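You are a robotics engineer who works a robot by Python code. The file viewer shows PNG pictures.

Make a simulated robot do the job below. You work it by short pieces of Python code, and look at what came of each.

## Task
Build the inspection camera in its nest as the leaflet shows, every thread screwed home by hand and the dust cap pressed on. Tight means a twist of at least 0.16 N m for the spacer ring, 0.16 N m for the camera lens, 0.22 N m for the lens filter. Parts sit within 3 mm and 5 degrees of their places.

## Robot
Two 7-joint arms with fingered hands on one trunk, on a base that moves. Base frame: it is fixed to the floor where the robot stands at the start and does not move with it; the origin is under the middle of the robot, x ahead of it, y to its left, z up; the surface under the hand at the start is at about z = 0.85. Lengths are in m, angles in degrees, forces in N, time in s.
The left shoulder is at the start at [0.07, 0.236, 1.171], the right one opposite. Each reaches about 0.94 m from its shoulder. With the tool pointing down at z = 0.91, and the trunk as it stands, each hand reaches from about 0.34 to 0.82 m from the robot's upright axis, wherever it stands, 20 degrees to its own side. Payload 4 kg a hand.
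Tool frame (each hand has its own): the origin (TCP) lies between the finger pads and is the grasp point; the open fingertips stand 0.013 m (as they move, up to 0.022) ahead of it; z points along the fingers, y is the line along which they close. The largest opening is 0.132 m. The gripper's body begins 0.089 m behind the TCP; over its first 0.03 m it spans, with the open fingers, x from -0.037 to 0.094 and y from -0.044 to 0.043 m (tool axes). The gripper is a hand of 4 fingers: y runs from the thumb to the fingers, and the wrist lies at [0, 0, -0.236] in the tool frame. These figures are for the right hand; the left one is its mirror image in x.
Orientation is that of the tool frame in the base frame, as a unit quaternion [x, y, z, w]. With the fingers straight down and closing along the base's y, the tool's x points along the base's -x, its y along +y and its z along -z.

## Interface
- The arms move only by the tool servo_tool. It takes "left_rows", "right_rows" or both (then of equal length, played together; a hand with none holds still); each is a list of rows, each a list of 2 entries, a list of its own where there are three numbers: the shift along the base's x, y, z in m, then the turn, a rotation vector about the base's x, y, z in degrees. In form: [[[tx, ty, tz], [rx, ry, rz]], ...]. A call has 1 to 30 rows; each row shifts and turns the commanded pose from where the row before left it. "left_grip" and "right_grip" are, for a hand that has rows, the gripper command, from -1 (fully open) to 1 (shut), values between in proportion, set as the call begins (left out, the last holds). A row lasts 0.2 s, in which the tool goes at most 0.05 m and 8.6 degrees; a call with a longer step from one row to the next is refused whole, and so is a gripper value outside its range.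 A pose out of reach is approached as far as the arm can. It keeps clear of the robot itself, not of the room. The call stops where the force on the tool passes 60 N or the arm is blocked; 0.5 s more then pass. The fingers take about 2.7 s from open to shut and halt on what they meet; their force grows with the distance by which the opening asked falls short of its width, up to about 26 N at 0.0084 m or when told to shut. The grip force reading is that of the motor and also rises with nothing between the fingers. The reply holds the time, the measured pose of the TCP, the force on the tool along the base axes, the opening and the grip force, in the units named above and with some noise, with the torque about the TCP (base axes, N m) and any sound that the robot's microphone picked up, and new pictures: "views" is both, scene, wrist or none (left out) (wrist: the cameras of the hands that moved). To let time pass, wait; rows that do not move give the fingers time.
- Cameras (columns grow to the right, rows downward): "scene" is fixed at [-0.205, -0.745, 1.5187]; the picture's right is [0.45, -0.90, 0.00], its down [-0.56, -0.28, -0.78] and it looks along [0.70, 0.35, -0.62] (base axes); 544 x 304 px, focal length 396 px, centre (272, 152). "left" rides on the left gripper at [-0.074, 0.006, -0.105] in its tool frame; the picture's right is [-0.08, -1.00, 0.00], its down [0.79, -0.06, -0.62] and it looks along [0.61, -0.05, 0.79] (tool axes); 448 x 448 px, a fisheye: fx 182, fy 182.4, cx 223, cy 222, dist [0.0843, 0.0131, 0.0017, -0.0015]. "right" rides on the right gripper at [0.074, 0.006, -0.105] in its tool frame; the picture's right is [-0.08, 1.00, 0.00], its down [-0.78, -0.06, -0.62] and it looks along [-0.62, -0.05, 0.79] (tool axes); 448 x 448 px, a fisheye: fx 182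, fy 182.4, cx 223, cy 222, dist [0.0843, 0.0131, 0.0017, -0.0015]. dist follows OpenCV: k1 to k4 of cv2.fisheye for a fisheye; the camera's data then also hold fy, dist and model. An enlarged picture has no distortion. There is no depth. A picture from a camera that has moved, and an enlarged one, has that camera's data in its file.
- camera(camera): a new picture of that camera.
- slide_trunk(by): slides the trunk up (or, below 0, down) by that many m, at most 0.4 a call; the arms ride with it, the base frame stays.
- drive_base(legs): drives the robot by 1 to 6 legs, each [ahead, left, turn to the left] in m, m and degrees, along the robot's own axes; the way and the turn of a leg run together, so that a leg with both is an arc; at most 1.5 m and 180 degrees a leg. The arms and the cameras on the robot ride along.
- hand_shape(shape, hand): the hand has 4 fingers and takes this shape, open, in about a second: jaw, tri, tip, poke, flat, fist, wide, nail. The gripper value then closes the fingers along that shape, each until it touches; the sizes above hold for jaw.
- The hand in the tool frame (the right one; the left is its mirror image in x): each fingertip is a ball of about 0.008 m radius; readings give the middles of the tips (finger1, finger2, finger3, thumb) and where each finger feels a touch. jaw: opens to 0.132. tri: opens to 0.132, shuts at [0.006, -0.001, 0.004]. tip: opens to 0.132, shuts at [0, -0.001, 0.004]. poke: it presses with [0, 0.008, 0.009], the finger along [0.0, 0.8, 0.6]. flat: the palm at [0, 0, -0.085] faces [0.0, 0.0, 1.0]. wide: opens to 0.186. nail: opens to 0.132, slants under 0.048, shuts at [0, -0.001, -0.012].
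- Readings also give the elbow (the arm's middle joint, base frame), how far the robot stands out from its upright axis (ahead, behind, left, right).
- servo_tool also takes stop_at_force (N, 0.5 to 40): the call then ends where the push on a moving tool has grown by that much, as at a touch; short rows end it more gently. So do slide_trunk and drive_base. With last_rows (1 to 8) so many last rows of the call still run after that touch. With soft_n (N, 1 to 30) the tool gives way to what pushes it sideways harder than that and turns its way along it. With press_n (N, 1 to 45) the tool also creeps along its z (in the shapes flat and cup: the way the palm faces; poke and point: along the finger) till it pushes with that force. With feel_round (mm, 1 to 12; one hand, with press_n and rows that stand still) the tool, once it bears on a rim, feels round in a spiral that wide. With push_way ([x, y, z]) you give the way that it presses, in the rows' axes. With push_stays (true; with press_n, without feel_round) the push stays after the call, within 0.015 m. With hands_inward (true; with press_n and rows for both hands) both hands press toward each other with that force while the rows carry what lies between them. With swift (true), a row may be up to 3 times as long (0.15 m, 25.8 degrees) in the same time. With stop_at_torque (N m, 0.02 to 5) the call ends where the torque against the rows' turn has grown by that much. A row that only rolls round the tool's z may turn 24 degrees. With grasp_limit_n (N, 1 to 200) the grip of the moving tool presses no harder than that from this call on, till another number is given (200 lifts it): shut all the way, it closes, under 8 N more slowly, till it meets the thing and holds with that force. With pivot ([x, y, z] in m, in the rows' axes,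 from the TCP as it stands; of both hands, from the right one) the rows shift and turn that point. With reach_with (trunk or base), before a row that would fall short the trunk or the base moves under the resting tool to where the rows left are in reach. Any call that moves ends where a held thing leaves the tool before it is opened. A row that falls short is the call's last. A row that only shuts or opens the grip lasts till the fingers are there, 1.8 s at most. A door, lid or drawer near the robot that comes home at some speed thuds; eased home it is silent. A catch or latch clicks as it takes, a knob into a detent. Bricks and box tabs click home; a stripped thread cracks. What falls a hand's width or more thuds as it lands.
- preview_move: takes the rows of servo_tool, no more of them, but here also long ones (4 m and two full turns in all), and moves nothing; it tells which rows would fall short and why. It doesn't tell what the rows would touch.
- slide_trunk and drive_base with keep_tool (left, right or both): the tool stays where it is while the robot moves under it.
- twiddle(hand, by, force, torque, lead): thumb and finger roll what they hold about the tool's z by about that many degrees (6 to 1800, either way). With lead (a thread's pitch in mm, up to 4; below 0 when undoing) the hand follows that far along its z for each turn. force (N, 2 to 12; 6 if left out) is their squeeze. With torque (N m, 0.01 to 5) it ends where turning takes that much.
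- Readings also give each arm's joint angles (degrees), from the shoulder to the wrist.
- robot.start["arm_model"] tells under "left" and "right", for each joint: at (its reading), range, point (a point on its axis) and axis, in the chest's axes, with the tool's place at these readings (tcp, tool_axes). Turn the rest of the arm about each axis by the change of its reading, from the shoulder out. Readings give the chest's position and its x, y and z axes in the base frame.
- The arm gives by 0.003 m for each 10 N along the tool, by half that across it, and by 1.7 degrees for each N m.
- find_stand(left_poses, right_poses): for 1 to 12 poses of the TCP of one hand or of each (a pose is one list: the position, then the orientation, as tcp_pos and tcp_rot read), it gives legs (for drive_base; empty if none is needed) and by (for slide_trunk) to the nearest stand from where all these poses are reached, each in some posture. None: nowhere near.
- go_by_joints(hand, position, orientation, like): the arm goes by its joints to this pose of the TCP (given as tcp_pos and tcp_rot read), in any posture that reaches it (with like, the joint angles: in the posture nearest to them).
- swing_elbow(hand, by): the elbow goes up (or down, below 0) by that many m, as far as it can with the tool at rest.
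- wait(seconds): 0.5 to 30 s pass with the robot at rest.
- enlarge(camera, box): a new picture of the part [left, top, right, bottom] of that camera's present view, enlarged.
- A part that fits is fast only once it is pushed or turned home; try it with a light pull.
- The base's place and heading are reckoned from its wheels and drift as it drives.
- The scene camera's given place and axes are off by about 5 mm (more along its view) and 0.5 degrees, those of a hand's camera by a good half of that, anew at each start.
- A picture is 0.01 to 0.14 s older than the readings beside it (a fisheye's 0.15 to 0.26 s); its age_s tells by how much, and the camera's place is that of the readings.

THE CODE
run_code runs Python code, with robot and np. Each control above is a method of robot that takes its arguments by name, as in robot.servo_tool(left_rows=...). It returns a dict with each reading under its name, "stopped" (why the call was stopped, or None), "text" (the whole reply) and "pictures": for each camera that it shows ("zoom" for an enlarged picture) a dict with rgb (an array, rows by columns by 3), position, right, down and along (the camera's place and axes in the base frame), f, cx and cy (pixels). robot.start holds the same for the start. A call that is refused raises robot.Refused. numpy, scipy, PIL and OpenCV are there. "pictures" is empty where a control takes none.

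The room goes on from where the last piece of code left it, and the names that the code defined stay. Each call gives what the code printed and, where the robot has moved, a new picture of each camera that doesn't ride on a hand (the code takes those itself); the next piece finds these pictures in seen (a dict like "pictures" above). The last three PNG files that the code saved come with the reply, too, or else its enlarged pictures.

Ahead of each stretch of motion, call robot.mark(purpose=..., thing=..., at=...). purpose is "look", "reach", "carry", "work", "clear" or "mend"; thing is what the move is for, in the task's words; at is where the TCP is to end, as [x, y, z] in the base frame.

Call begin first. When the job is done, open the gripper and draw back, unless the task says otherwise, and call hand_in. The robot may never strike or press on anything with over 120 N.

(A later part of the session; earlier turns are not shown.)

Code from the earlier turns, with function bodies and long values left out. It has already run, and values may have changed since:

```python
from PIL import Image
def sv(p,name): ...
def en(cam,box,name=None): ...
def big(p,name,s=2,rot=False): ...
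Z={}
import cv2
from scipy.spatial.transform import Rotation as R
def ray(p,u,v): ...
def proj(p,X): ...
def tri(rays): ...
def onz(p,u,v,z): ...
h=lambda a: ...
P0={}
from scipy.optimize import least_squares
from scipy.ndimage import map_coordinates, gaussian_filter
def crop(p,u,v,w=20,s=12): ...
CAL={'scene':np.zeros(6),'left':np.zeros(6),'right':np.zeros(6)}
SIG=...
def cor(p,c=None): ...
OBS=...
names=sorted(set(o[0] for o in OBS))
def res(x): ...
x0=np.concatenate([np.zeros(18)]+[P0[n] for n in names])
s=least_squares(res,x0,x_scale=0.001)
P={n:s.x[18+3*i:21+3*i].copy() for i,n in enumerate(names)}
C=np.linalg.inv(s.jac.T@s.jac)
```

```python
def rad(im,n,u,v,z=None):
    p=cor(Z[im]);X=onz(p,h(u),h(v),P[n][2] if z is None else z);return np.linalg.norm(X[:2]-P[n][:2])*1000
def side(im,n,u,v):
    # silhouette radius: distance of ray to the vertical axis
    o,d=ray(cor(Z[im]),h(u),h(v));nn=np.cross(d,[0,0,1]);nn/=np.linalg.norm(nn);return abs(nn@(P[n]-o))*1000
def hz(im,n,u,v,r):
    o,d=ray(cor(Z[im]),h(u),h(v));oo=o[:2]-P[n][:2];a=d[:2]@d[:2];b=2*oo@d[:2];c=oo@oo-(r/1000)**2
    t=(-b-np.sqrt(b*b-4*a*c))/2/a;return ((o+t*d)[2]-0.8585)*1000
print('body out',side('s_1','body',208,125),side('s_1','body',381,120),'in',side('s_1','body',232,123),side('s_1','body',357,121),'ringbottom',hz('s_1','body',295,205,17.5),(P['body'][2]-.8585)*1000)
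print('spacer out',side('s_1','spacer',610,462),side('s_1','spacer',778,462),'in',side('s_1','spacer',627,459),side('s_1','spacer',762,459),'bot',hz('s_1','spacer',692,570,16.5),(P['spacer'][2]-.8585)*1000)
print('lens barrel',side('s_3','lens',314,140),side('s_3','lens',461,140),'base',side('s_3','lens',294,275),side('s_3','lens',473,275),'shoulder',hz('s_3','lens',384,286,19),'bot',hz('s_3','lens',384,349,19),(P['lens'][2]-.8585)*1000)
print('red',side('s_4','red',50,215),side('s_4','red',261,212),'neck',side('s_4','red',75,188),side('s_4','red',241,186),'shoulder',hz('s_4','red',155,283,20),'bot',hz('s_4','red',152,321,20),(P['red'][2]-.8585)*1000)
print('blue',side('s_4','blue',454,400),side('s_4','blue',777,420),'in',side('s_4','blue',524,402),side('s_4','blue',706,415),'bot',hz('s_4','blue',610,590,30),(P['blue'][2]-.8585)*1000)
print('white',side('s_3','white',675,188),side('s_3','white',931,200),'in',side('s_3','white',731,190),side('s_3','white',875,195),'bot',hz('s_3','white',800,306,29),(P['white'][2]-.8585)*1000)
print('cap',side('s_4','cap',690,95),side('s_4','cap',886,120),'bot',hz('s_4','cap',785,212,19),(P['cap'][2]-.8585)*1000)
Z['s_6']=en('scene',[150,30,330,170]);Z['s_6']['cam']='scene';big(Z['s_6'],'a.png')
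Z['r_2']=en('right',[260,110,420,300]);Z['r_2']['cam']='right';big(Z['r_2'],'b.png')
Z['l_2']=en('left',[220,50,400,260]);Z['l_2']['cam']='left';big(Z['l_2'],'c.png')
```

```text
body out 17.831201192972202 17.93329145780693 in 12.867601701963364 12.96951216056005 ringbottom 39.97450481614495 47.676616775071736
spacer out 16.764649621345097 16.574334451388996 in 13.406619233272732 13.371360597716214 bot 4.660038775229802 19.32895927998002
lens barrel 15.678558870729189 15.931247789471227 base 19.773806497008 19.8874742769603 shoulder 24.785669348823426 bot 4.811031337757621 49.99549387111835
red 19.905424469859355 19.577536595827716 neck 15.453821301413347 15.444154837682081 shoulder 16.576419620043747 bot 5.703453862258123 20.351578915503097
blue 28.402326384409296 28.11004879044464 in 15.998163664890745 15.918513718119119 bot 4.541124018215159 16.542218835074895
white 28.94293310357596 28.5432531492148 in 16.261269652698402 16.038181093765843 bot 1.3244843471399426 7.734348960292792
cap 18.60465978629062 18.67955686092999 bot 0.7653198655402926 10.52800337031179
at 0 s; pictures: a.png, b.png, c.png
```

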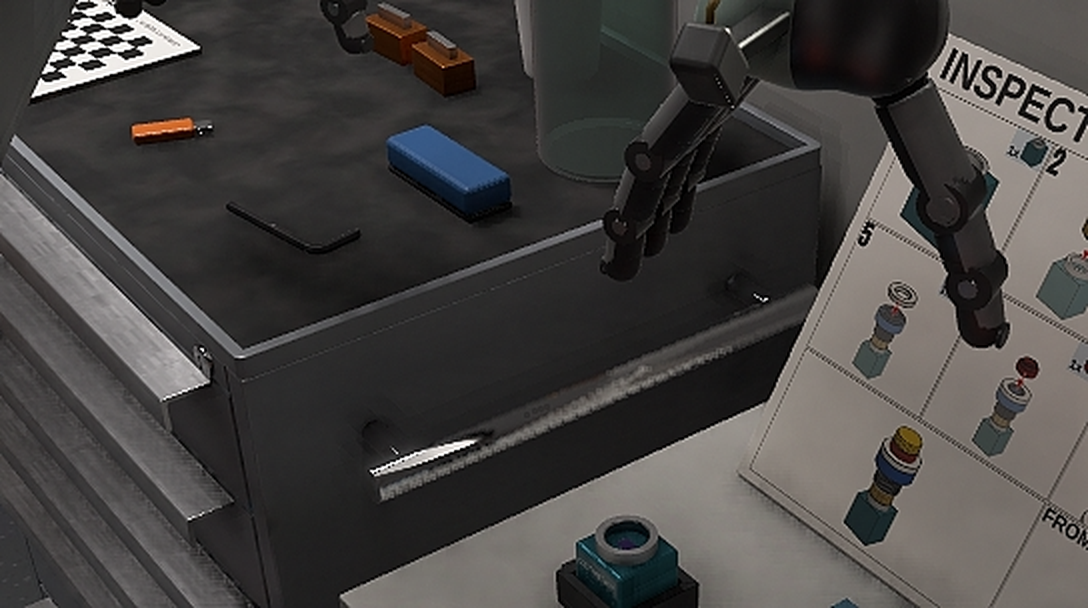

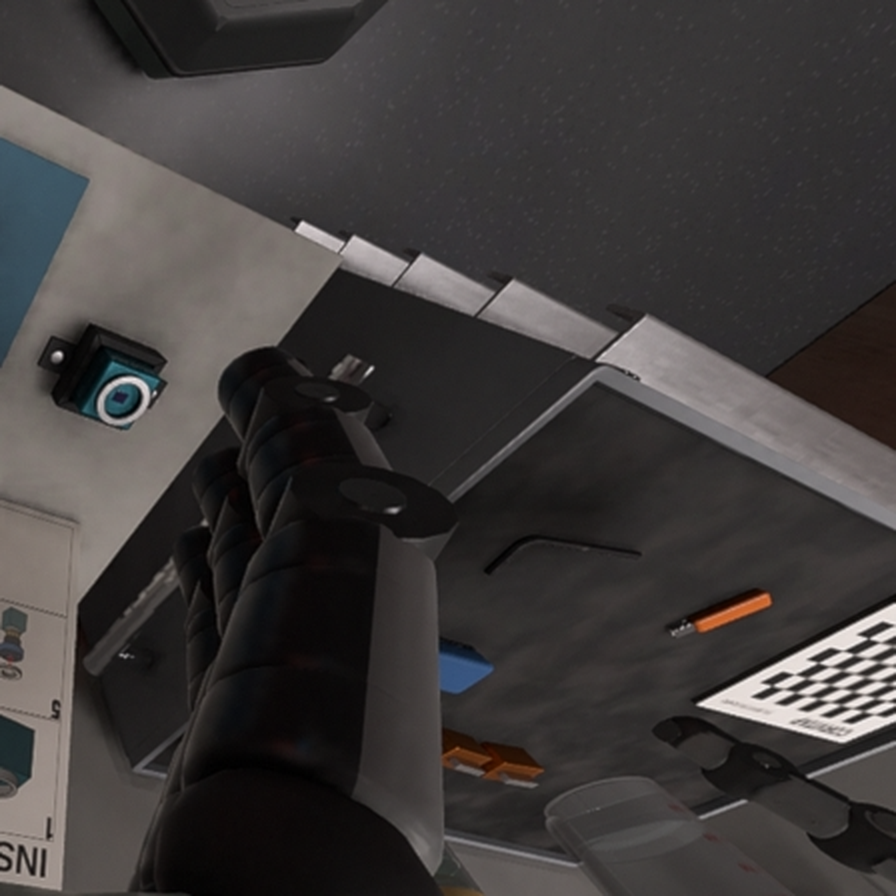

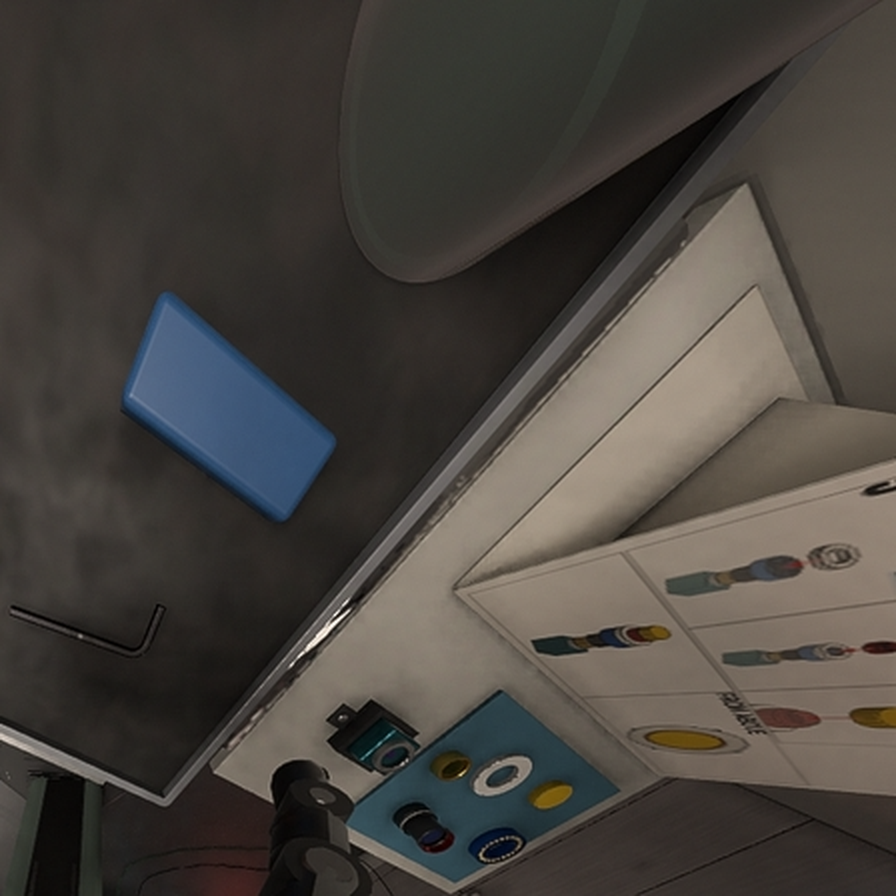

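```python
def T(*obs):
    X,e=tri([ray(cor(Z[i]),h(u),h(v)) for i,u,v in obs]);return X.round(4),np.round(e,4)
print('cart corner',T(('s_6',241,357),('r_2',600,368),('l_2',167,804)))
print('cart far',T(('s_6',818,146),('r_2',135,771)))
print('handle',T(('s_6',378,484),('r_2',358,365)))
print('handle far',T(('s_6',812,300),('r_2',92,668)))
print('leaflet corner',T(('s_6',738,469),('r_2',78,523),('l_2',456,589)))
print('table corner',T(('s_6',340,595),('r_2',341,259),('l_2',213,772)))
print('usb',T(('s_6',211,126),('r_2',671,632)))
st=robot.start
def quat(yaw): return (R.from_euler('z',yaw,degrees=True)*R.from_quat([0,1,0,0])).as_quat()
cur=np.array(st['right_tcp_pos'])
for yaw in (-25,0,-50,20):
  for n in ('spacer','body','blue'):
    tgt=P[n]+[0,0,0.0]
    r=robot.preview_move(right_rows=[[list(tgt-cur),[0,0,yaw]]]);print(yaw,n,r['text'][:300])
print(st['arm_model']['right'])
```

```text
cart corner (array([ 0.4229, -0.1346,  0.9694]), array([0.0003, 0.0011, 0.0013]))
cart far (array([ 0.8308, -0.3221,  0.9703]), array([0.0011, 0.0011]))
handle (array([ 0.4458, -0.204 ,  0.8856]), array([0.0002, 0.0002]))
handle far (array([ 0.7701, -0.3504,  0.8838]), array([0.0015, 0.0015]))
leaflet corner (array([ 0.5949, -0.3774,  0.8567]), array([0.002 , 0.0022, 0.0009]))
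table corner (array([ 0.3825, -0.2175,  0.8496]), array([0.0006, 0.001 , 0.0004]))
usb (array([0.663 , 0.0858, 0.9631]), array([0.0001, 0.0001]))
-25 spacer every row is in reach
right fingertips at the last pose, as now bent (base frame): [[0.435, -0.401, 0.874], [0.456, -0.411, 0.874], [0.477, -0.421, 0.874], [0.393, -0.546, 0.875]]
-25 body every row is in reach
right fingertips at the last pose, as now bent (base frame): [[0.461, -0.297, 0.903], [0.482, -0.306, 0.903], [0.503, -0.316, 0.903], [0.419, -0.442, 0.904]]
-25 blue every row is in reach
right fingertips at the last pose, as now bent (base frame): [[0.311, -0.556, 0.872], [0.332, -0.566, 0.872], [0.352, -0.576, 0.872], [0.269, -0.701, 0.873]]
0 spacer every row is in reach
right fingertips at the last pose, as now bent (base frame): [[0.402, -0.404, 0.874], [0.425, -0.404, 0.874], [0.448, -0.404, 0.874], [0.425, -0.553, 0.875]]
0 body every row is in reach
right fingertips at the last pose, as now bent (base frame): [[0.428, -0.3, 0.903], [0.451, -0.3, 0.903], [0.474, -0.3, 0.903], [0.451, -0.449, 0.904]]
0 blue every row is in reach
right fingertips at the last pose, as now bent (base frame): [[0.277, -0.559, 0.872], [0.3, -0.559, 0.872], [0.323, -0.559, 0.872], [0.3, -0.708, 0.873]]
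-50 spacer every row is in reach
right fingertips at the last pose, as now bent (base frame): [[0.467, -0.413, 0.874], [0.482, -0.43, 0.874], [0.496, -0.448, 0.874], [0.367, -0.526, 0.875]]
-50 body every row is in reach
right fingertips at the last pose, as now bent (base frame): [[0.492, -0.308, 0.903], [0.507, -0.326, 0.903], [0.522, -0.344, 0.903], [0.393, -0.422, 0.904]]
-50 blue every row is in reach
right fingertips at the last pose, as now bent (base frame): [[0.342, -0.568, 0.872], [0.357, -0.586, 0.872], [0.372, -0.603, 0.872], [0.243, -0.681, 0.873]]
20 spacer every row is in reach
right fingertips at the last pose, as now bent (base frame): [[0.378, -0.416, 0.874], [0.4, -0.409, 0.874], [0.421, -0.401, 0.874], [0.45, -0.549, 0.875]]
20 body every row is in reach
right fingertips at the last pose, as now bent (base frame): [[0.404, -0.312, 0.903], [0.425, -0.304, 0.903], [0.447, -0.296, 0.903], [0.476, -0.444, 0.904]]
20 blue every row is in reach
right fingertips at the last pose, as now bent (base frame): [[0.253, -0.571, 0.872], [0.275, -0.564, 0.872], [0.297, -0.556, 0.872], [0.326, -0.704, 0.873]]
{'at': [8.49, 143.04, -5.48, 101.14, -83.81, 52.38, 7.28], 'range': [[-66.0, 170.0], [-23.0, 147.0], [-147.0, 147.0], [2.0, 144.0], [-84.0, 84.0], [-115.0, 115.0], [-172.0, 172.0]], 'point': [[0.0668, -0.1598, 0.0008], [0.0668, -0.2331, 0.001], [0.0543, -0.2955, 0.0834], [0.0562, -0.4437, 0.2787], [0.3379, -0.4511, 0.2864], [0.346, -0.5129, 0.2387], [0.3463, -0.5131, 0.1837]], 'axis': [[0.0, -1.0, 0.0021], [-0.9886, -0.0003, -0.1503], [-0.1201, -0.5996, 0.7913], [0.0045, 0.7967, 0.6044], [0.0739, -0.603, 0.7943], [0.9919, 0.1268, 0.004], [0.0044, -0.0031, -1.0]], 'slides': [False, False, False, False, False, False, False], 'tcp': [0.3471, -0.5137, 0.0024], 'tool_axes':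 [[-1.0, -0.0001, -0.0044], [-0.0001, 1.0, -0.0031], [0.0044, -0.0031, -1.0]]}
at 0 s; pictures: scene
```

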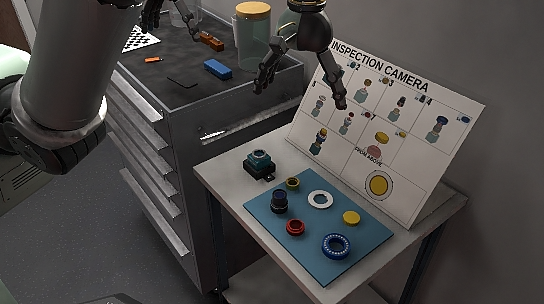

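```python
MAT=0.8585
last={'r':robot.start}
def show(r,extra=True):
    last['r']=r
    q=R.from_quat(r['right_tcp_rot']);e=(q*R.from_quat([0,1,0,0]).inv()).as_euler('xyz',degrees=True)
    print('t',r['time'],'stop',r['stopped'],'pos',np.round(r['right_tcp_pos'],4),'rpy',e.round(2),'F',r['right_ft_force'],'T',r['right_wrist_torque'],'open',r['right_opening'],'gf',r['right_grip_force'])
    if extra: print('  tips',r['right_fingertips'])
    std=('time','left_','right_tcp','right_ft','right_wrist','right_open','right_grip_f','right_shape','right_fingertips','right_joint','right_elbow','trunk travel','robot x','stands out','chest')
    for l in r['text'].split('\n'):
        if not l.startswith(std): print('  |',l)
    return r
def G(w): return float(np.clip(1-2*w/0.132,-1,1))
def pos(): return np.array(last['r']['right_tcp_pos'],float)
def rot(): return R.from_quat(last['r']['right_tcp_rot'])
def path_rows(way,yaw=None,v=0.035,n=None,rotfrac=1.0,Rt=None):
    # smooth rows through way points (rounded corners), eased at both ends
    pts=np.array([pos()]+[np.array(w,float) for w in way])
    for _ in range(4):
        if len(pts)<3: break
        q=[pts[0]]
        for i in range(len(pts)-1):
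            if i>0: q.append(.75*pts[i]+.25*pts[i+1])
            if i<len(pts)-2: q.append(.25*pts[i]+.75*pts[i+1])
        q.append(pts[-1]);pts=np.array(q)
    sl=np.r_[0,np.cumsum(np.linalg.norm(np.diff(pts,axis=0),axis=1))];L=sl[-1]
    rv=np.zeros(3)
    if yaw is not None: Rt=R.from_quat(quat(yaw))
    if Rt is not None: rv=np.degrees((Rt*rot().inv()).as_rotvec())
    if n is None: n=int(min(30,max(2,np.ceil(L/v*1.4),np.ceil(np.linalg.norm(rv)/7*1.4/rotfrac))))
    t=np.linspace(0,1,n+1);u=0.3*t+0.7*(3*t**2-2*t**3)
    X=np.stack([np.interp(u*L,sl,pts[:,k]) for k in range(3)],1)
    w=np.clip(u/rotfrac,0,1)
    return [[list(map(float,X[i+1]-X[i])),list(map(float,rv*(w[i+1]-w[i])))] for i in range(n)]
def go(way,yaw=None,v=0.035,n=None,grip=None,rotfrac=1.0,Rt=None,**kw):
    if grip is not None: kw['right_grip']=grip
    return show(robot.servo_tool(right_rows=path_rows(way,yaw,v,n,rotfrac,Rt),**kw))
YAW=-25
tg=P['spacer']+[0,0,0.055]
robot.mark(purpose='reach',thing='spacer ring',at=list(map(float,tg)))
show(robot.hand_shape(shape='tip',hand='right'))
r=go([tg+[-0.01,-0.005,0.09],tg],yaw=YAW,grip=G(0.056),views='wrist')
big(r['pictures']['right'],'a.png')
print(r['right_joint angles'],r['right_elbow'],r['chest position'])
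```

```text
t 0.9 stop None pos [ 0.3518 -0.5181  1.1679] rpy [0.11 0.11 0.  ] F [0.1, -0.2, 0.1] T [-0.02, -0.02, 0.01] open 0.132 gf 0.0
  tips [[0.0226, 0.0996, -0.009], [0.0004, 0.0739, 0.0051], [-0.0233, 0.0988, -0.0091], [0.0008, -0.0757, 0.004]]
t 4.3 stop None pos [ 0.4249 -0.4787  0.9351] rpy [ -0.09  -0.14 -25.18] F [-1.2, 0.4, 0.6] T [0.02, 0.02, -0.02] open 0.0561 gf 0.0
  tips [[0.0237, 0.1027, -0.013], [-0.0006, 0.036, 0.0054], [-0.0229, 0.1032, -0.0136], [0.0003, -0.0378, 0.0038]]
  | right joints allow a turn about the tool's z of: [110.0, -240.0]
[-15.7, 123.3, 3.3, 113.0, -63.3, 23.1, 59.4] [0.1513, -0.527, 1.3496] [0.0029, -0.0022, 1.1707]
at 4 s; pictures: scene, a.png
```

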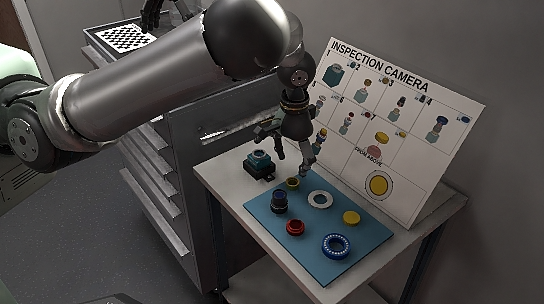

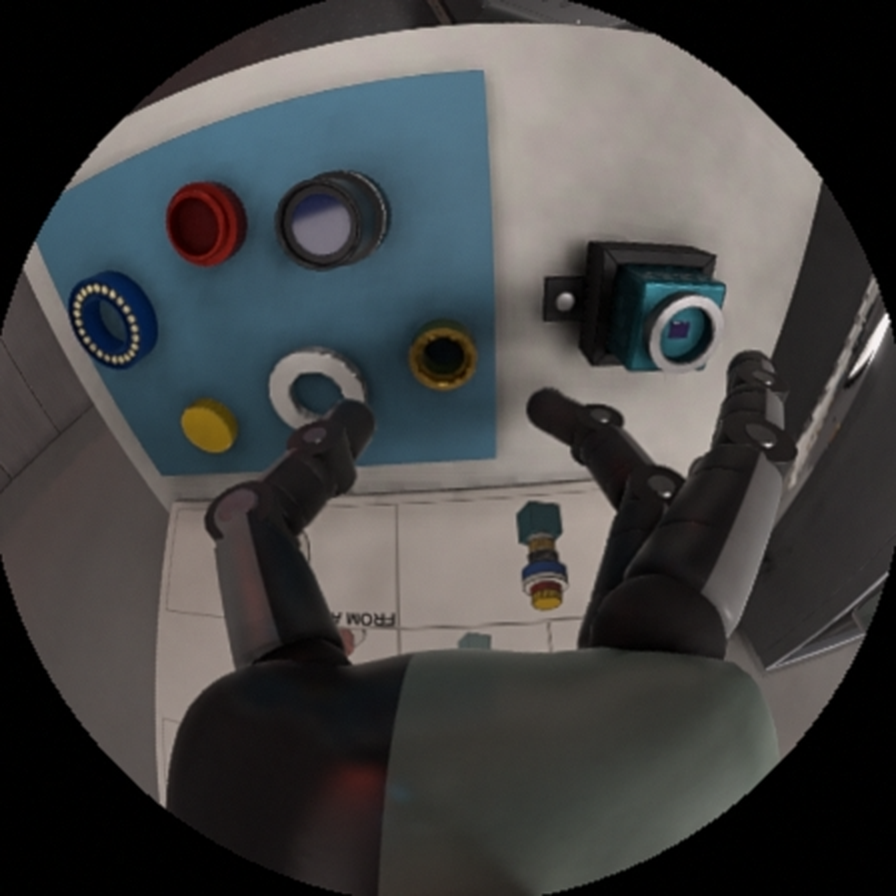

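```python
def E(key,cam,box,name=None):
    p=en(cam,box);p['cam']=cam;p['tcp']=pos();p['R']=rot();Z[key]=p
    if name: big(p,name)
    return p
E('r2_sp','right',[180,135,280,235],'a.png')
E('r2_body','right',[265,110,375,220],'b.png')
E('r2_lens','right',[75,55,205,165],'c.png')
for k in ('r2_sp','r2_body','r2_lens'): print(k,{a:b for a,b in Z[k].items() if a not in('rgb','R')})
```

```text
r2_sp {'position': array([ 0.3595, -0.4402,  1.0392]), 'right': array([ 0.4932,  0.87  , -0.0037]), 'down': array([ 0.683 , -0.3845,  0.621 ]), 'along': array([ 0.5388, -0.3088, -0.7838]), 'f': 753.1, 'cx': 191.2, 'cy': 391.6, 'age_s': 0.202, 'cam': 'right', 'tcp': array([ 0.4249, -0.4787,  0.9351])}
r2_body {'position': array([ 0.3595, -0.4402,  1.0392]), 'right': array([ 0.4932,  0.87  , -0.0037]), 'down': array([ 0.683 , -0.3845,  0.621 ]), 'along': array([ 0.5388, -0.3088, -0.7838]), 'f': 497.5, 'cx': -116.4, 'cy': 433.8, 'age_s': 0.202, 'cam': 'right', 'tcp': array([ 0.4249, -0.4787,  0.9351])}
r2_lens {'position': array([ 0.3595, -0.4402,  1.0392]), 'right': array([ 0.4932,  0.87  , -0.0037]), 'down': array([ 0.683 , -0.3845,  0.621 ]), 'along': array([ 0.5388, -0.3088, -0.7838]), 'f': 378.4, 'cx': 486.2, 'cy': 558.3, 'age_s': 0.202, 'cam': 'right', 'tcp': array([ 0.4249, -0.4787,  0.9351])}
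at 4 s; pictures: a.png, b.png, c.png
```

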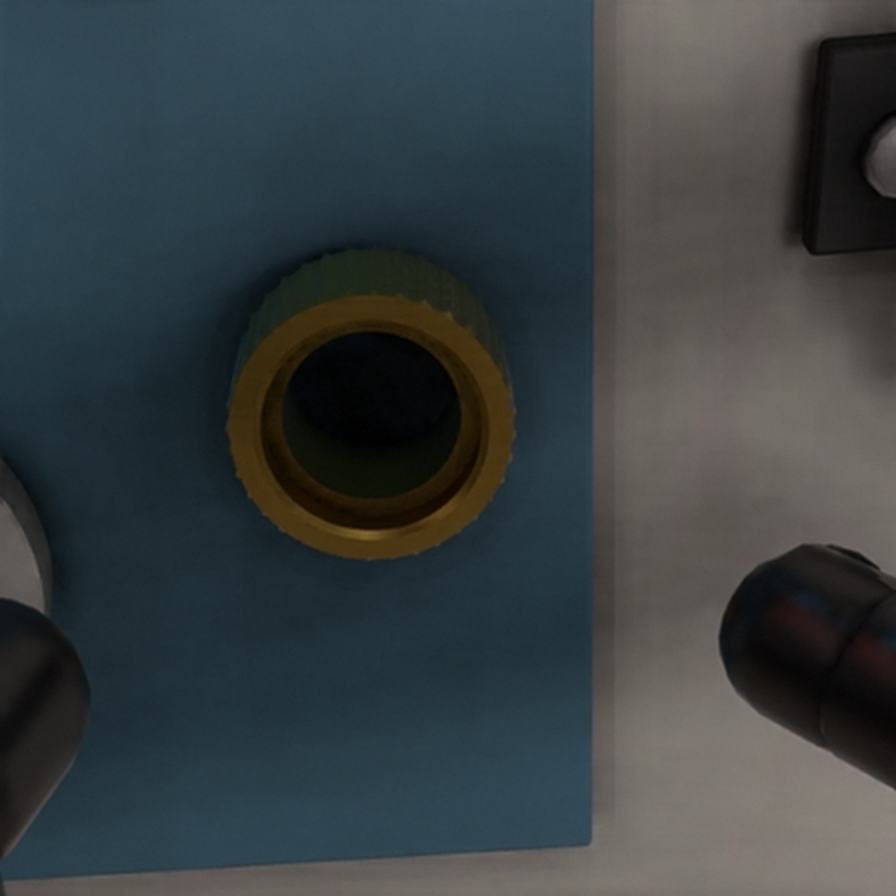

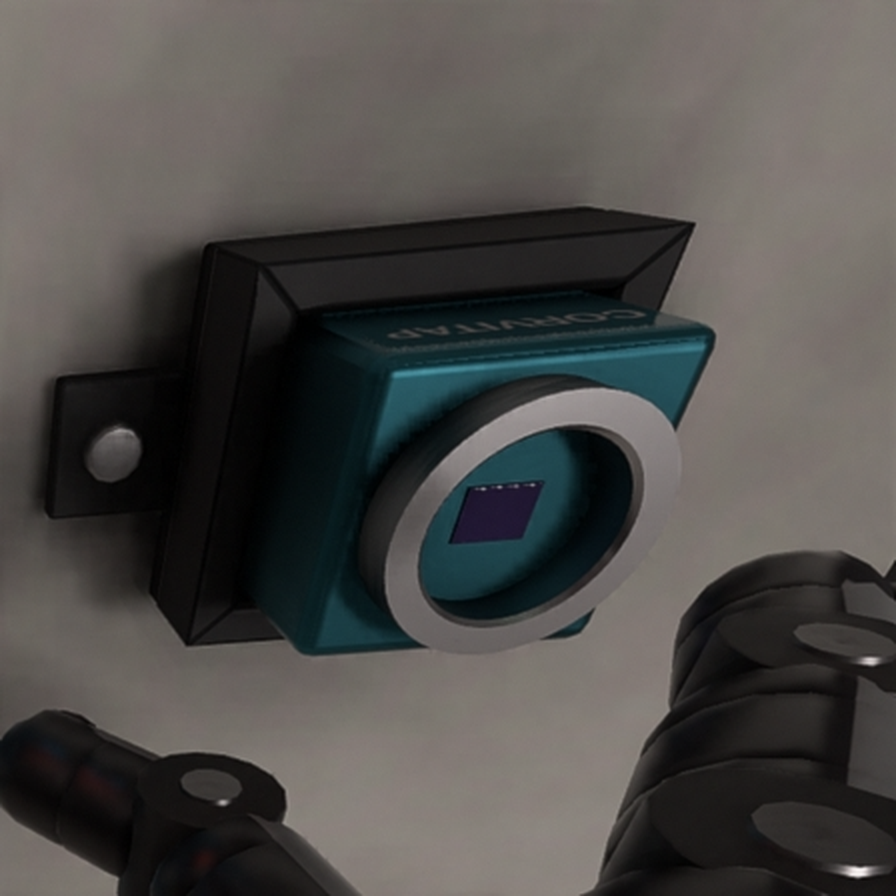

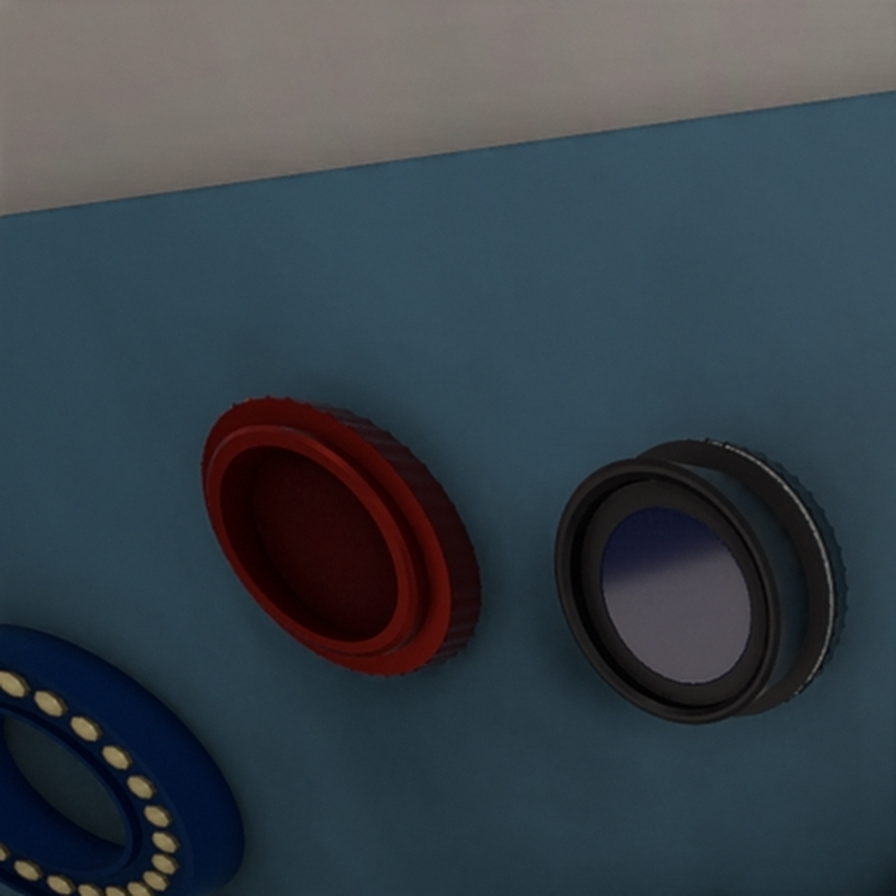

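```python
def samp(p,X,sig=0.6):
    uv=proj(p,X.reshape(-1,3))
    im=np.sqrt(p['rgb'].astype(float))
    out=np.stack([map_coordinates(gaussian_filter(im[...,c],sig),[uv[:,1],uv[:,0]],order=1,mode='constant',cval=np.nan) for c in range(3)],-1)
    return out.reshape(X.shape[:-1]+(3,))
def fitc(xy,c0,r0,fixr=False):
    f=(lambda x:np.linalg.norm(xy-x[:2],axis=1)-(r0 if fixr else x[2]))
    s=least_squares(f,np.r_[c0,r0],loss='cauchy',f_scale=0.00015,x_scale=0.001);return s.x,f(s.x)
def edge(key,c,r,w=0.0015,arc=(0,360),fixr=False,it=3,p=None):
    p=cor(Z[key]) if p is None else p;c=np.array(c,float)
    for k in range(it):
        a=np.radians(np.arange(arc[0],arc[1],4.));rr=r+np.arange(-w,w+1e-9,0.00005)
        X=np.stack([c[0]+np.outer(np.cos(a),rr),c[1]+np.outer(np.sin(a),rr),np.full((len(a),len(rr)),c[2])],-1)
        S=samp(p,X);g=np.linalg.norm(np.gradient(gaussian_filter(np.nan_to_num(S),(0,1.5,0)),axis=1),axis=-1)
        ok=~np.isnan(S).any((1,2));i=g.argmax(1);ok&=(i>0)&(i<len(rr)-1)
        E3=X[np.arange(len(a)),i][ok]
        x,e=fitc(E3[:,:2],c[:2],r,fixr);c[:2]=x[:2];r=r if fixr else x[2];w=max(w*0.55,0.0005)
    inl=np.abs(e)<0.0003
    return c,r,proj(p,E3[inl]),inl.sum()/len(a),e[inl].std()
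def rect(key,c,half=0.03,circles=(),n=440,p=None,gain=1.0):
    p=cor(Z[key]) if p is None else p
    g=np.linspace(-half,half,n);X=np.stack([c[0]+g[None,:]+0*g[:,None],c[1]-g[:,None]+0*g[None,:],np.full((n,n),c[2])],-1)
    uv=proj(p,X.reshape(-1,3)).reshape(n,n,2).astype(np.float32)
    im=cv2.remap(p['rgb'],uv[...,0],uv[...,1],cv2.INTER_CUBIC)
    im=np.ascontiguousarray((255*(im/255.)**0.6).astype(np.uint8))
    for cc,r in circles:
        for a in np.radians(np.arange(0,360,6)):
            u=(cc[0]+r*np.cos(a)-c[0]+half)/(2*half)*(n-1);v=(half-(cc[1]+r*np.sin(a)-c[1]))/(2*half)*(n-1)
            cv2.circle(im,(int(round(u)),int(round(v))),1,(0,255,0),-1)
    cv2.putText(im,key,(5,15),0,0.5,(255,255,0),1)
    return im
def tile(ims,name,cols=3):
    while len(ims)%cols: ims=ims+[np.zeros_like(ims[0])]
    Image.fromarray(np.vstack([np.hstack(ims[i:i+cols]) for i in range(0,len(ims),cols)])).save(name)
E('r2_white','right',[120,160,200,225]);E('r2_blue','right',[28,125,88,195]);E('r2_cap','right',[80,190,130,235]);E('r2_matA','right',[215,20,275,70])
RAD={'body':0.0179,'spacer':0.0165,'lens':0.0157,'red':0.0154,'white':0.0287,'cap':0.0185,'blue':0.0282}
VIEWS={'body':['r2_body','r_1','s_1','l_1'],'spacer':['r2_sp','r_1','s_1','l_1'],'lens':['r2_lens','r_1','s_3'],'red':['r2_lens','r_all','s_4'],'white':['r2_white','r_all','s_3','l_all'],'cap':['r2_cap','r_all','s_4','l_all'],'blue':['r2_blue','r_all','s_4']}
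ims=[]
for n in VIEWS:
    ims.append(rect(VIEWS[n][0],P[n],RAD[n]*1.4,[(P[n],RAD[n])],n=340))
tile(ims,'a.png',4)
big(Z['r2_matA'],'b.png',1)
```

```text
at 4 s; pictures: a.png, b.png
```

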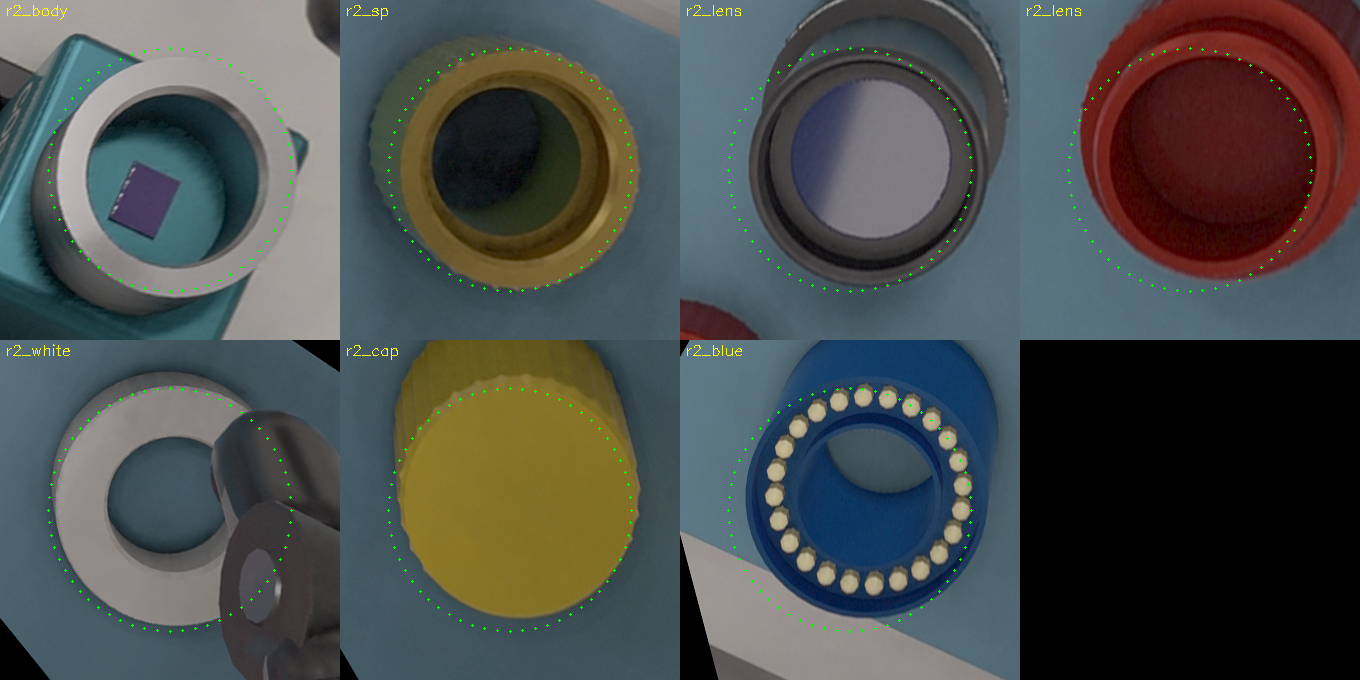

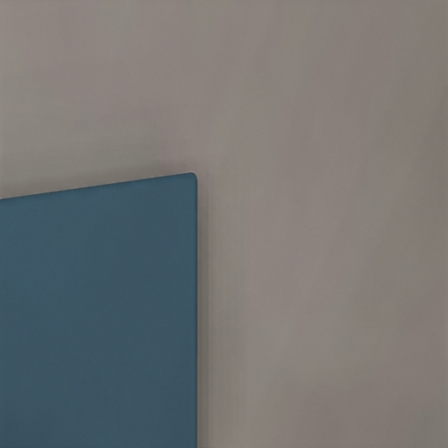

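```python
cen={'body':(176,176),'spacer':(179,169),'lens':(188,167),'red':(194,154),'white':(174,165),'cap':(181,161),'blue':(187,157)}
OBS2=list(OBS)
for n,(u,v) in cen.items():
    sc=2*1.4*RAD[n]/339;X=P[n]+[(u-169.5)*sc,-(v-169.5)*sc,0];k=VIEWS[n][0];uv=proj(cor(Z[k]),X)[0];OBS2.append((n,k,uv[0]*2+.5,uv[1]*2+.5))
OBS2+=[('matA','r2_matA',394.5,344.5),('matB','r2_sp',592,845),('bolt','r2_body',113,452),('sensor','r2_body',497,513)]
OBS=OBS2
x0=np.concatenate([CAL[k] for k in CAL]+[P[n] for n in names])
s=least_squares(res,x0,x_scale=0.001,loss='soft_l1')
for i,k in enumerate(CAL): CAL[k]=s.x[6*i:6*i+6];print(k,(CAL[k][:3]*1000).round(1),np.degrees(CAL[k][3:]).round(2))
P={n:s.x[18+3*i:21+3*i].copy() for i,n in enumerate(names)}
C=np.linalg.inv(s.jac.T@s.jac)
for i,n in enumerate(names):print(n,P[n].round(4),np.sqrt(np.diag(C))[18+3*i:21+3*i].round(4))
print(res(s.x)[:2*len(OBS)].round(1), s.cost)
ims=[];EDG=[]
for n in ('body','spacer','lens','red'):
  for k in VIEWS[n][:3]:
    c,r,pts,fr,sd=edge(k,P[n],RAD[n],w=0.0008);print(n,k,((c-P[n])*1000).round(2),round(r*1000,2),round(fr,2),round(sd*1000,2))
    ims.append(rect(k,P[n],RAD[n]*1.4,[(c,r)],n=300))
tile(ims,'a.png',3)
```

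```text
scene [ -1.    1.6 -11.6] [-0.64 -0.23 -0.96]
left [ 0.7 -0.8 -2.1] [0.12 0.   0.13]
right [-1.4  0.5  2.1] [-0.01 -0.02 -0.11]
blue [ 0.302  -0.6385  0.8714] [0.0013 0.0014 0.0028]
body [ 0.4521 -0.377   0.9036] [0.0014 0.0013 0.0028]
bolt [ 0.4341 -0.4157  0.8562] [0.0014 0.0013 0.003 ]
cap [ 0.3916 -0.6422  0.8667] [0.0013 0.0013 0.0029]
lens [ 0.3467 -0.486   0.9057] [0.0014 0.0013 0.0028]
matA [ 0.3224 -0.404   0.8556] [0.0015 0.0014 0.0029]
matB [ 0.5125 -0.4912  0.8556] [0.0014 0.0012 0.0029]
matC [ 0.4001 -0.736   0.8555] [0.0016 0.0013 0.0029]
matD [ 0.2101 -0.6489  0.8556] [0.0015 0.0015 0.0029]
red [ 0.3077 -0.5442  0.8753] [0.0013 0.0014 0.0028]
sensor [ 0.4521 -0.3771  0.8968] [0.0014 0.0013 0.0028]
spacer [ 0.4264 -0.4822  0.875 ] [0.0013 0.0013 0.0029]
white [ 0.4141 -0.5597  0.8633] [0.0013 0.0013 0.0029]
[ 0.3  0.1  0.5 -0.1  0.3 -0.1 -0.3  0.3  0.6 -0.1 -0.5  0.5 -0.5  0.7
 -0.3  0.   0.6 -0.6 -0.1  1.2 -0.5  1.1 -1.3  1.5  0.1  0.7  0.1  0.
  0.8  1.2  0.5  0.5 -0.9  0.5  1.1  2.3  0.4  0.1  1.2 -0.7  0.9 -1.3
 -0.3 -1.3 -0.4  0.1 -0.7 -0.4  0.1 -1.3 -0.4 -0.1  0.4 -1.6  0.  -0.1
  0.3 -0.7  0.1  0.  -1.4 -0.3  0.1 -1.1  0.4  0.8 -0.  -0.1 -0.3 -1.7
 -0.1  0.  -0.1 -0.4  0.2 -0.  -0.  -0.5 -0.4  0.7  0.   0.6  0.1 -0.3
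 -0.2 -0.7 -0.3  0.2 -0.3 -0.8  0.4  0.6  0.8  0.5] 21.06018474054504
body r2_body [ 0.17 -0.11  0.  ] 18.05 0.96 0.07
body r_1 [ 0.56 -0.15  0.  ] 18.17 1.0 0.1
body s_1 [0.41 0.48 0.  ] 18.03 1.0 0.09
spacer r2_sp [-0.01 -0.04  0.  ] 16.57 0.96 0.09
spacer r_1 [ 0.35 -0.17  0.  ] 16.64 1.0 0.09
spacer s_1 [0.06 0.2  0.  ] 16.55 0.97 0.1
lens r2_lens [ 0.06 -0.07  0.  ] 15.92 0.99 0.06
lens r_1 [0.72 0.08 0.  ] 15.64 0.93 0.15
lens s_3 [-0.23  0.06  0.  ] 15.96 0.92 0.14
red r2_lens [0.13 0.17 0.  ] 16.08 0.87 0.14
red r_all [ 0.24 -0.37  0.  ] 15.04 1.0 0.11
red s_4 [0.65 0.41 0.  ] 15.31 0.83 0.12
at 4 s; pictures: a.png
```

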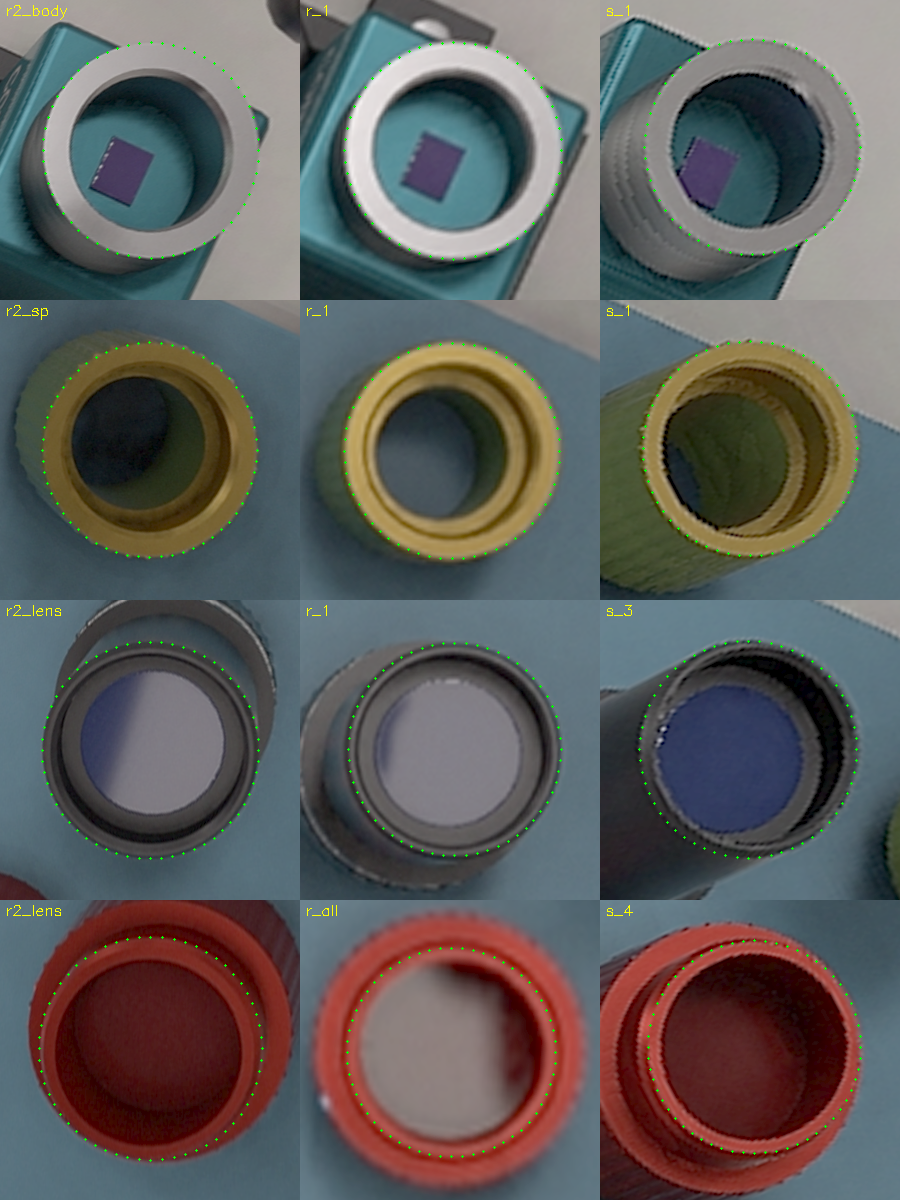

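```python
def sph(p,X,r):
    d=X-p['position'];L=np.linalg.norm(d);d/=L;a=np.cross(d,[0,0,1.]);a/=np.linalg.norm(a);b=np.cross(d,a)
    t=np.radians(np.arange(0,360,6));rr=r*np.sqrt(1-(r/L)**2)
    return proj(p,X-d*r*r/L+rr*(np.outer(np.cos(t),a)+np.outer(np.sin(t),b)))
def over(key,uvs,s=2,gam=0.5):
    p=Z[key];im=cv2.resize((255*(p['rgb']/255.)**gam).astype(np.uint8),None,fx=s,fy=s,interpolation=cv2.INTER_CUBIC)
    for uv in uvs:
        for u,v in uv:
            if abs(u)<3000 and abs(v)<3000: cv2.circle(im,(int(round((u+.5)*s-.5)),int(round((v+.5)*s-.5))),1,(0,255,0),-1)
    return im
def circ(p,c,r,ax=None):
    t=np.radians(np.arange(0,360,5));X=r*np.stack([np.cos(t),np.sin(t),0*t],1)
    if ax is not None: X=ax.apply(X)
    return proj(p,np.array(c)+X)
rs=[robot.wait(seconds=0.5) for _ in range(4)]
for r in rs: show(r)
tips=np.mean([r['right_fingertips'] for r in rs],0);print(tips)
E('r2_f','right',[150,170,310,250]);E('s2_f','scene',[245,118,335,180])
TW=pos()+rot().apply(tips)
for k,nm in(('r2_f','a.png'),('s2_f','b.png')):
    p=cor(Z[k]);Image.fromarray(over(k,[sph(p,X.copy(),0.008) for X in TW])).save(nm)
print(Z['r2_f']['position'])
```

```text
t 4.9 stop None pos [ 0.4248 -0.4788  0.935 ] rpy [-1.100e-01 -2.000e-02 -2.518e+01] F [-0.5, 0.5, -0.6] T [-0.03, 0.01, 0.04] open 0.0561 gf 0.0
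  tips [[0.0237, 0.1027, -0.013], [-0.0006, 0.036, 0.0054], [-0.0229, 0.1032, -0.0136], [0.0003, -0.0378, 0.0038]]
  | right_mean force: [0.38, -0.08, -0.01]
t 5.4 stop None pos [ 0.4248 -0.4788  0.935 ] rpy [-1.100e-01 -2.000e-02 -2.518e+01] F [-1.0, -0.4, -0.2] T [-0.01, 0.01, 0.02] open 0.0561 gf 0.2
  tips [[0.0237, 0.1027, -0.013], [-0.0006, 0.036, 0.0054], [-0.0229, 0.1032, -0.0136], [0.0003, -0.0378, 0.0038]]
  | right_mean force: [0.04, 0.0, 0.08]
t 5.9 stop None pos [ 0.4248 -0.4788  0.935 ] rpy [-1.100e-01 -2.000e-02 -2.518e+01] F [-0.1, 0.3, -0.3] T [-0.01, -0.02, -0.01] open 0.0561 gf 0.1
  tips [[0.0237, 0.1027, -0.013], [-0.0006, 0.036, 0.0054], [-0.0229, 0.1032, -0.0136], [0.0003, -0.0378, 0.0038]]
  | right_mean force: [0.2, 0.2, 0.11]
t 6.4 stop None pos [ 0.4248 -0.4788  0.935 ] rpy [-1.100e-01 -2.000e-02 -2.518e+01] F [-0.2, -0.5, -0.5] T [0.03, 0.02, 0.03] open 0.0561 gf 0.0
  tips [[0.0237, 0.1027, -0.013], [-0.0006, 0.036, 0.0054], [-0.0229, 0.1032, -0.0136], [0.0003, -0.0378, 0.0038]]
  | right_mean force: [0.09, 0.1, -0.19]
[[ 0.0237  0.1027 -0.013 ]
 [-0.0006  0.036   0.0054]
 [-0.0229  0.1032 -0.0136]
 [ 0.0003 -0.0378  0.0038]]
[ 0.3595 -0.4403  1.0392]
at 6 s; pictures: scene, a.png, b.png
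```

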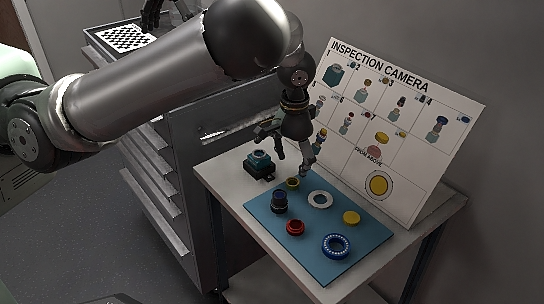

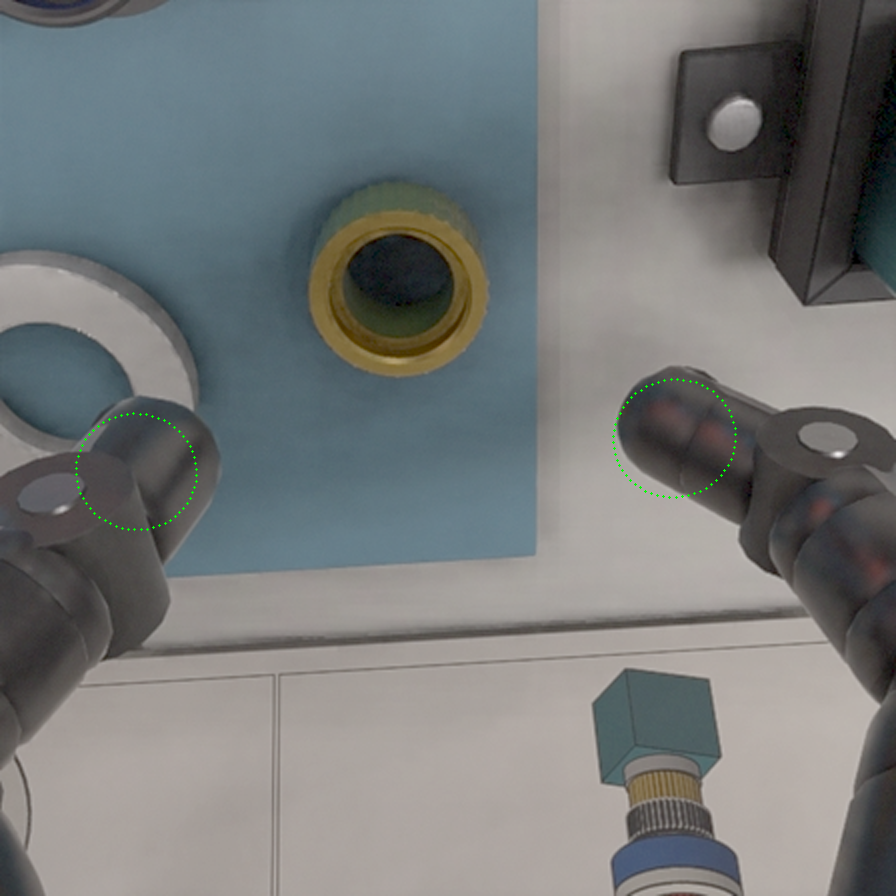

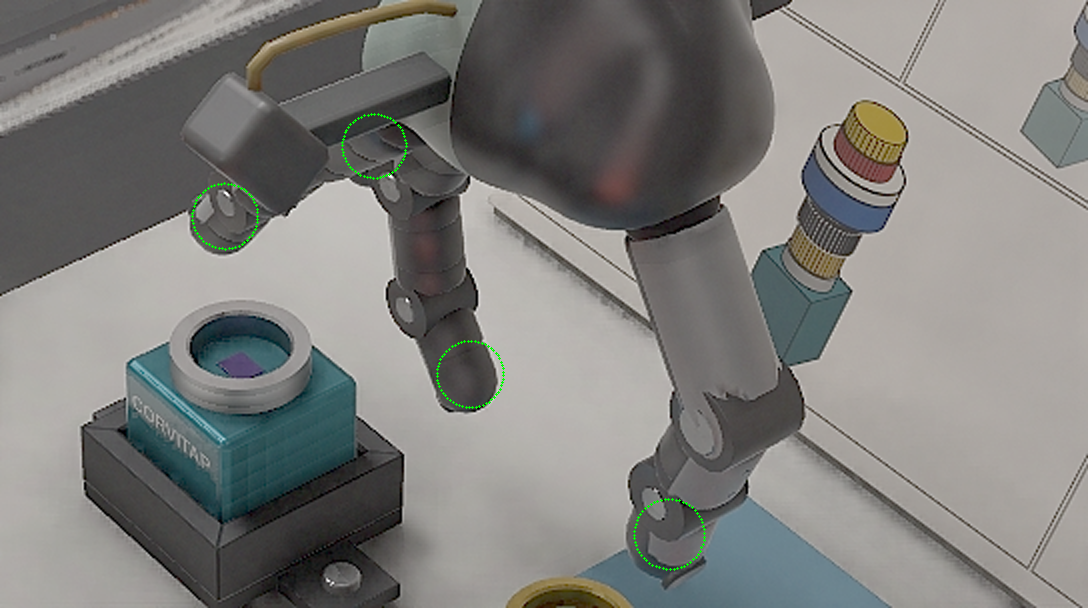

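```python
tg=np.array([P['spacer'][0]+0.0005,P['spacer'][1],0.897])
robot.mark(purpose='reach',thing='spacer ring',at=list(map(float,tg)))
r=go([tg],yaw=-52,n=9,rotfrac=0.6,grip=G(0.050),views='wrist')
big(r['pictures']['right'],'a.png')
E('r3_sp','right',[170,150,290,270],'b.png');E('s3','scene',[235,135,345,210],'c.png')
```

```text
t 8.5 stop None pos [ 0.4269 -0.4822  0.8965] rpy [  0.2   -0.16 -51.85] F [-0.3, -0.8, 0.2] T [-0.03, -0.01, 0.01] open 0.0495 gf 0.0
  tips [[0.0232, 0.1012, -0.0099], [0.0002, 0.0318, 0.0048], [-0.0228, 0.101, -0.0106], [0.0006, -0.0346, 0.0024]]
  | right joints allow a turn about the tool's z of: [90.0, -270.0]
at 9 s; pictures: scene, a.png, b.png, c.png
```

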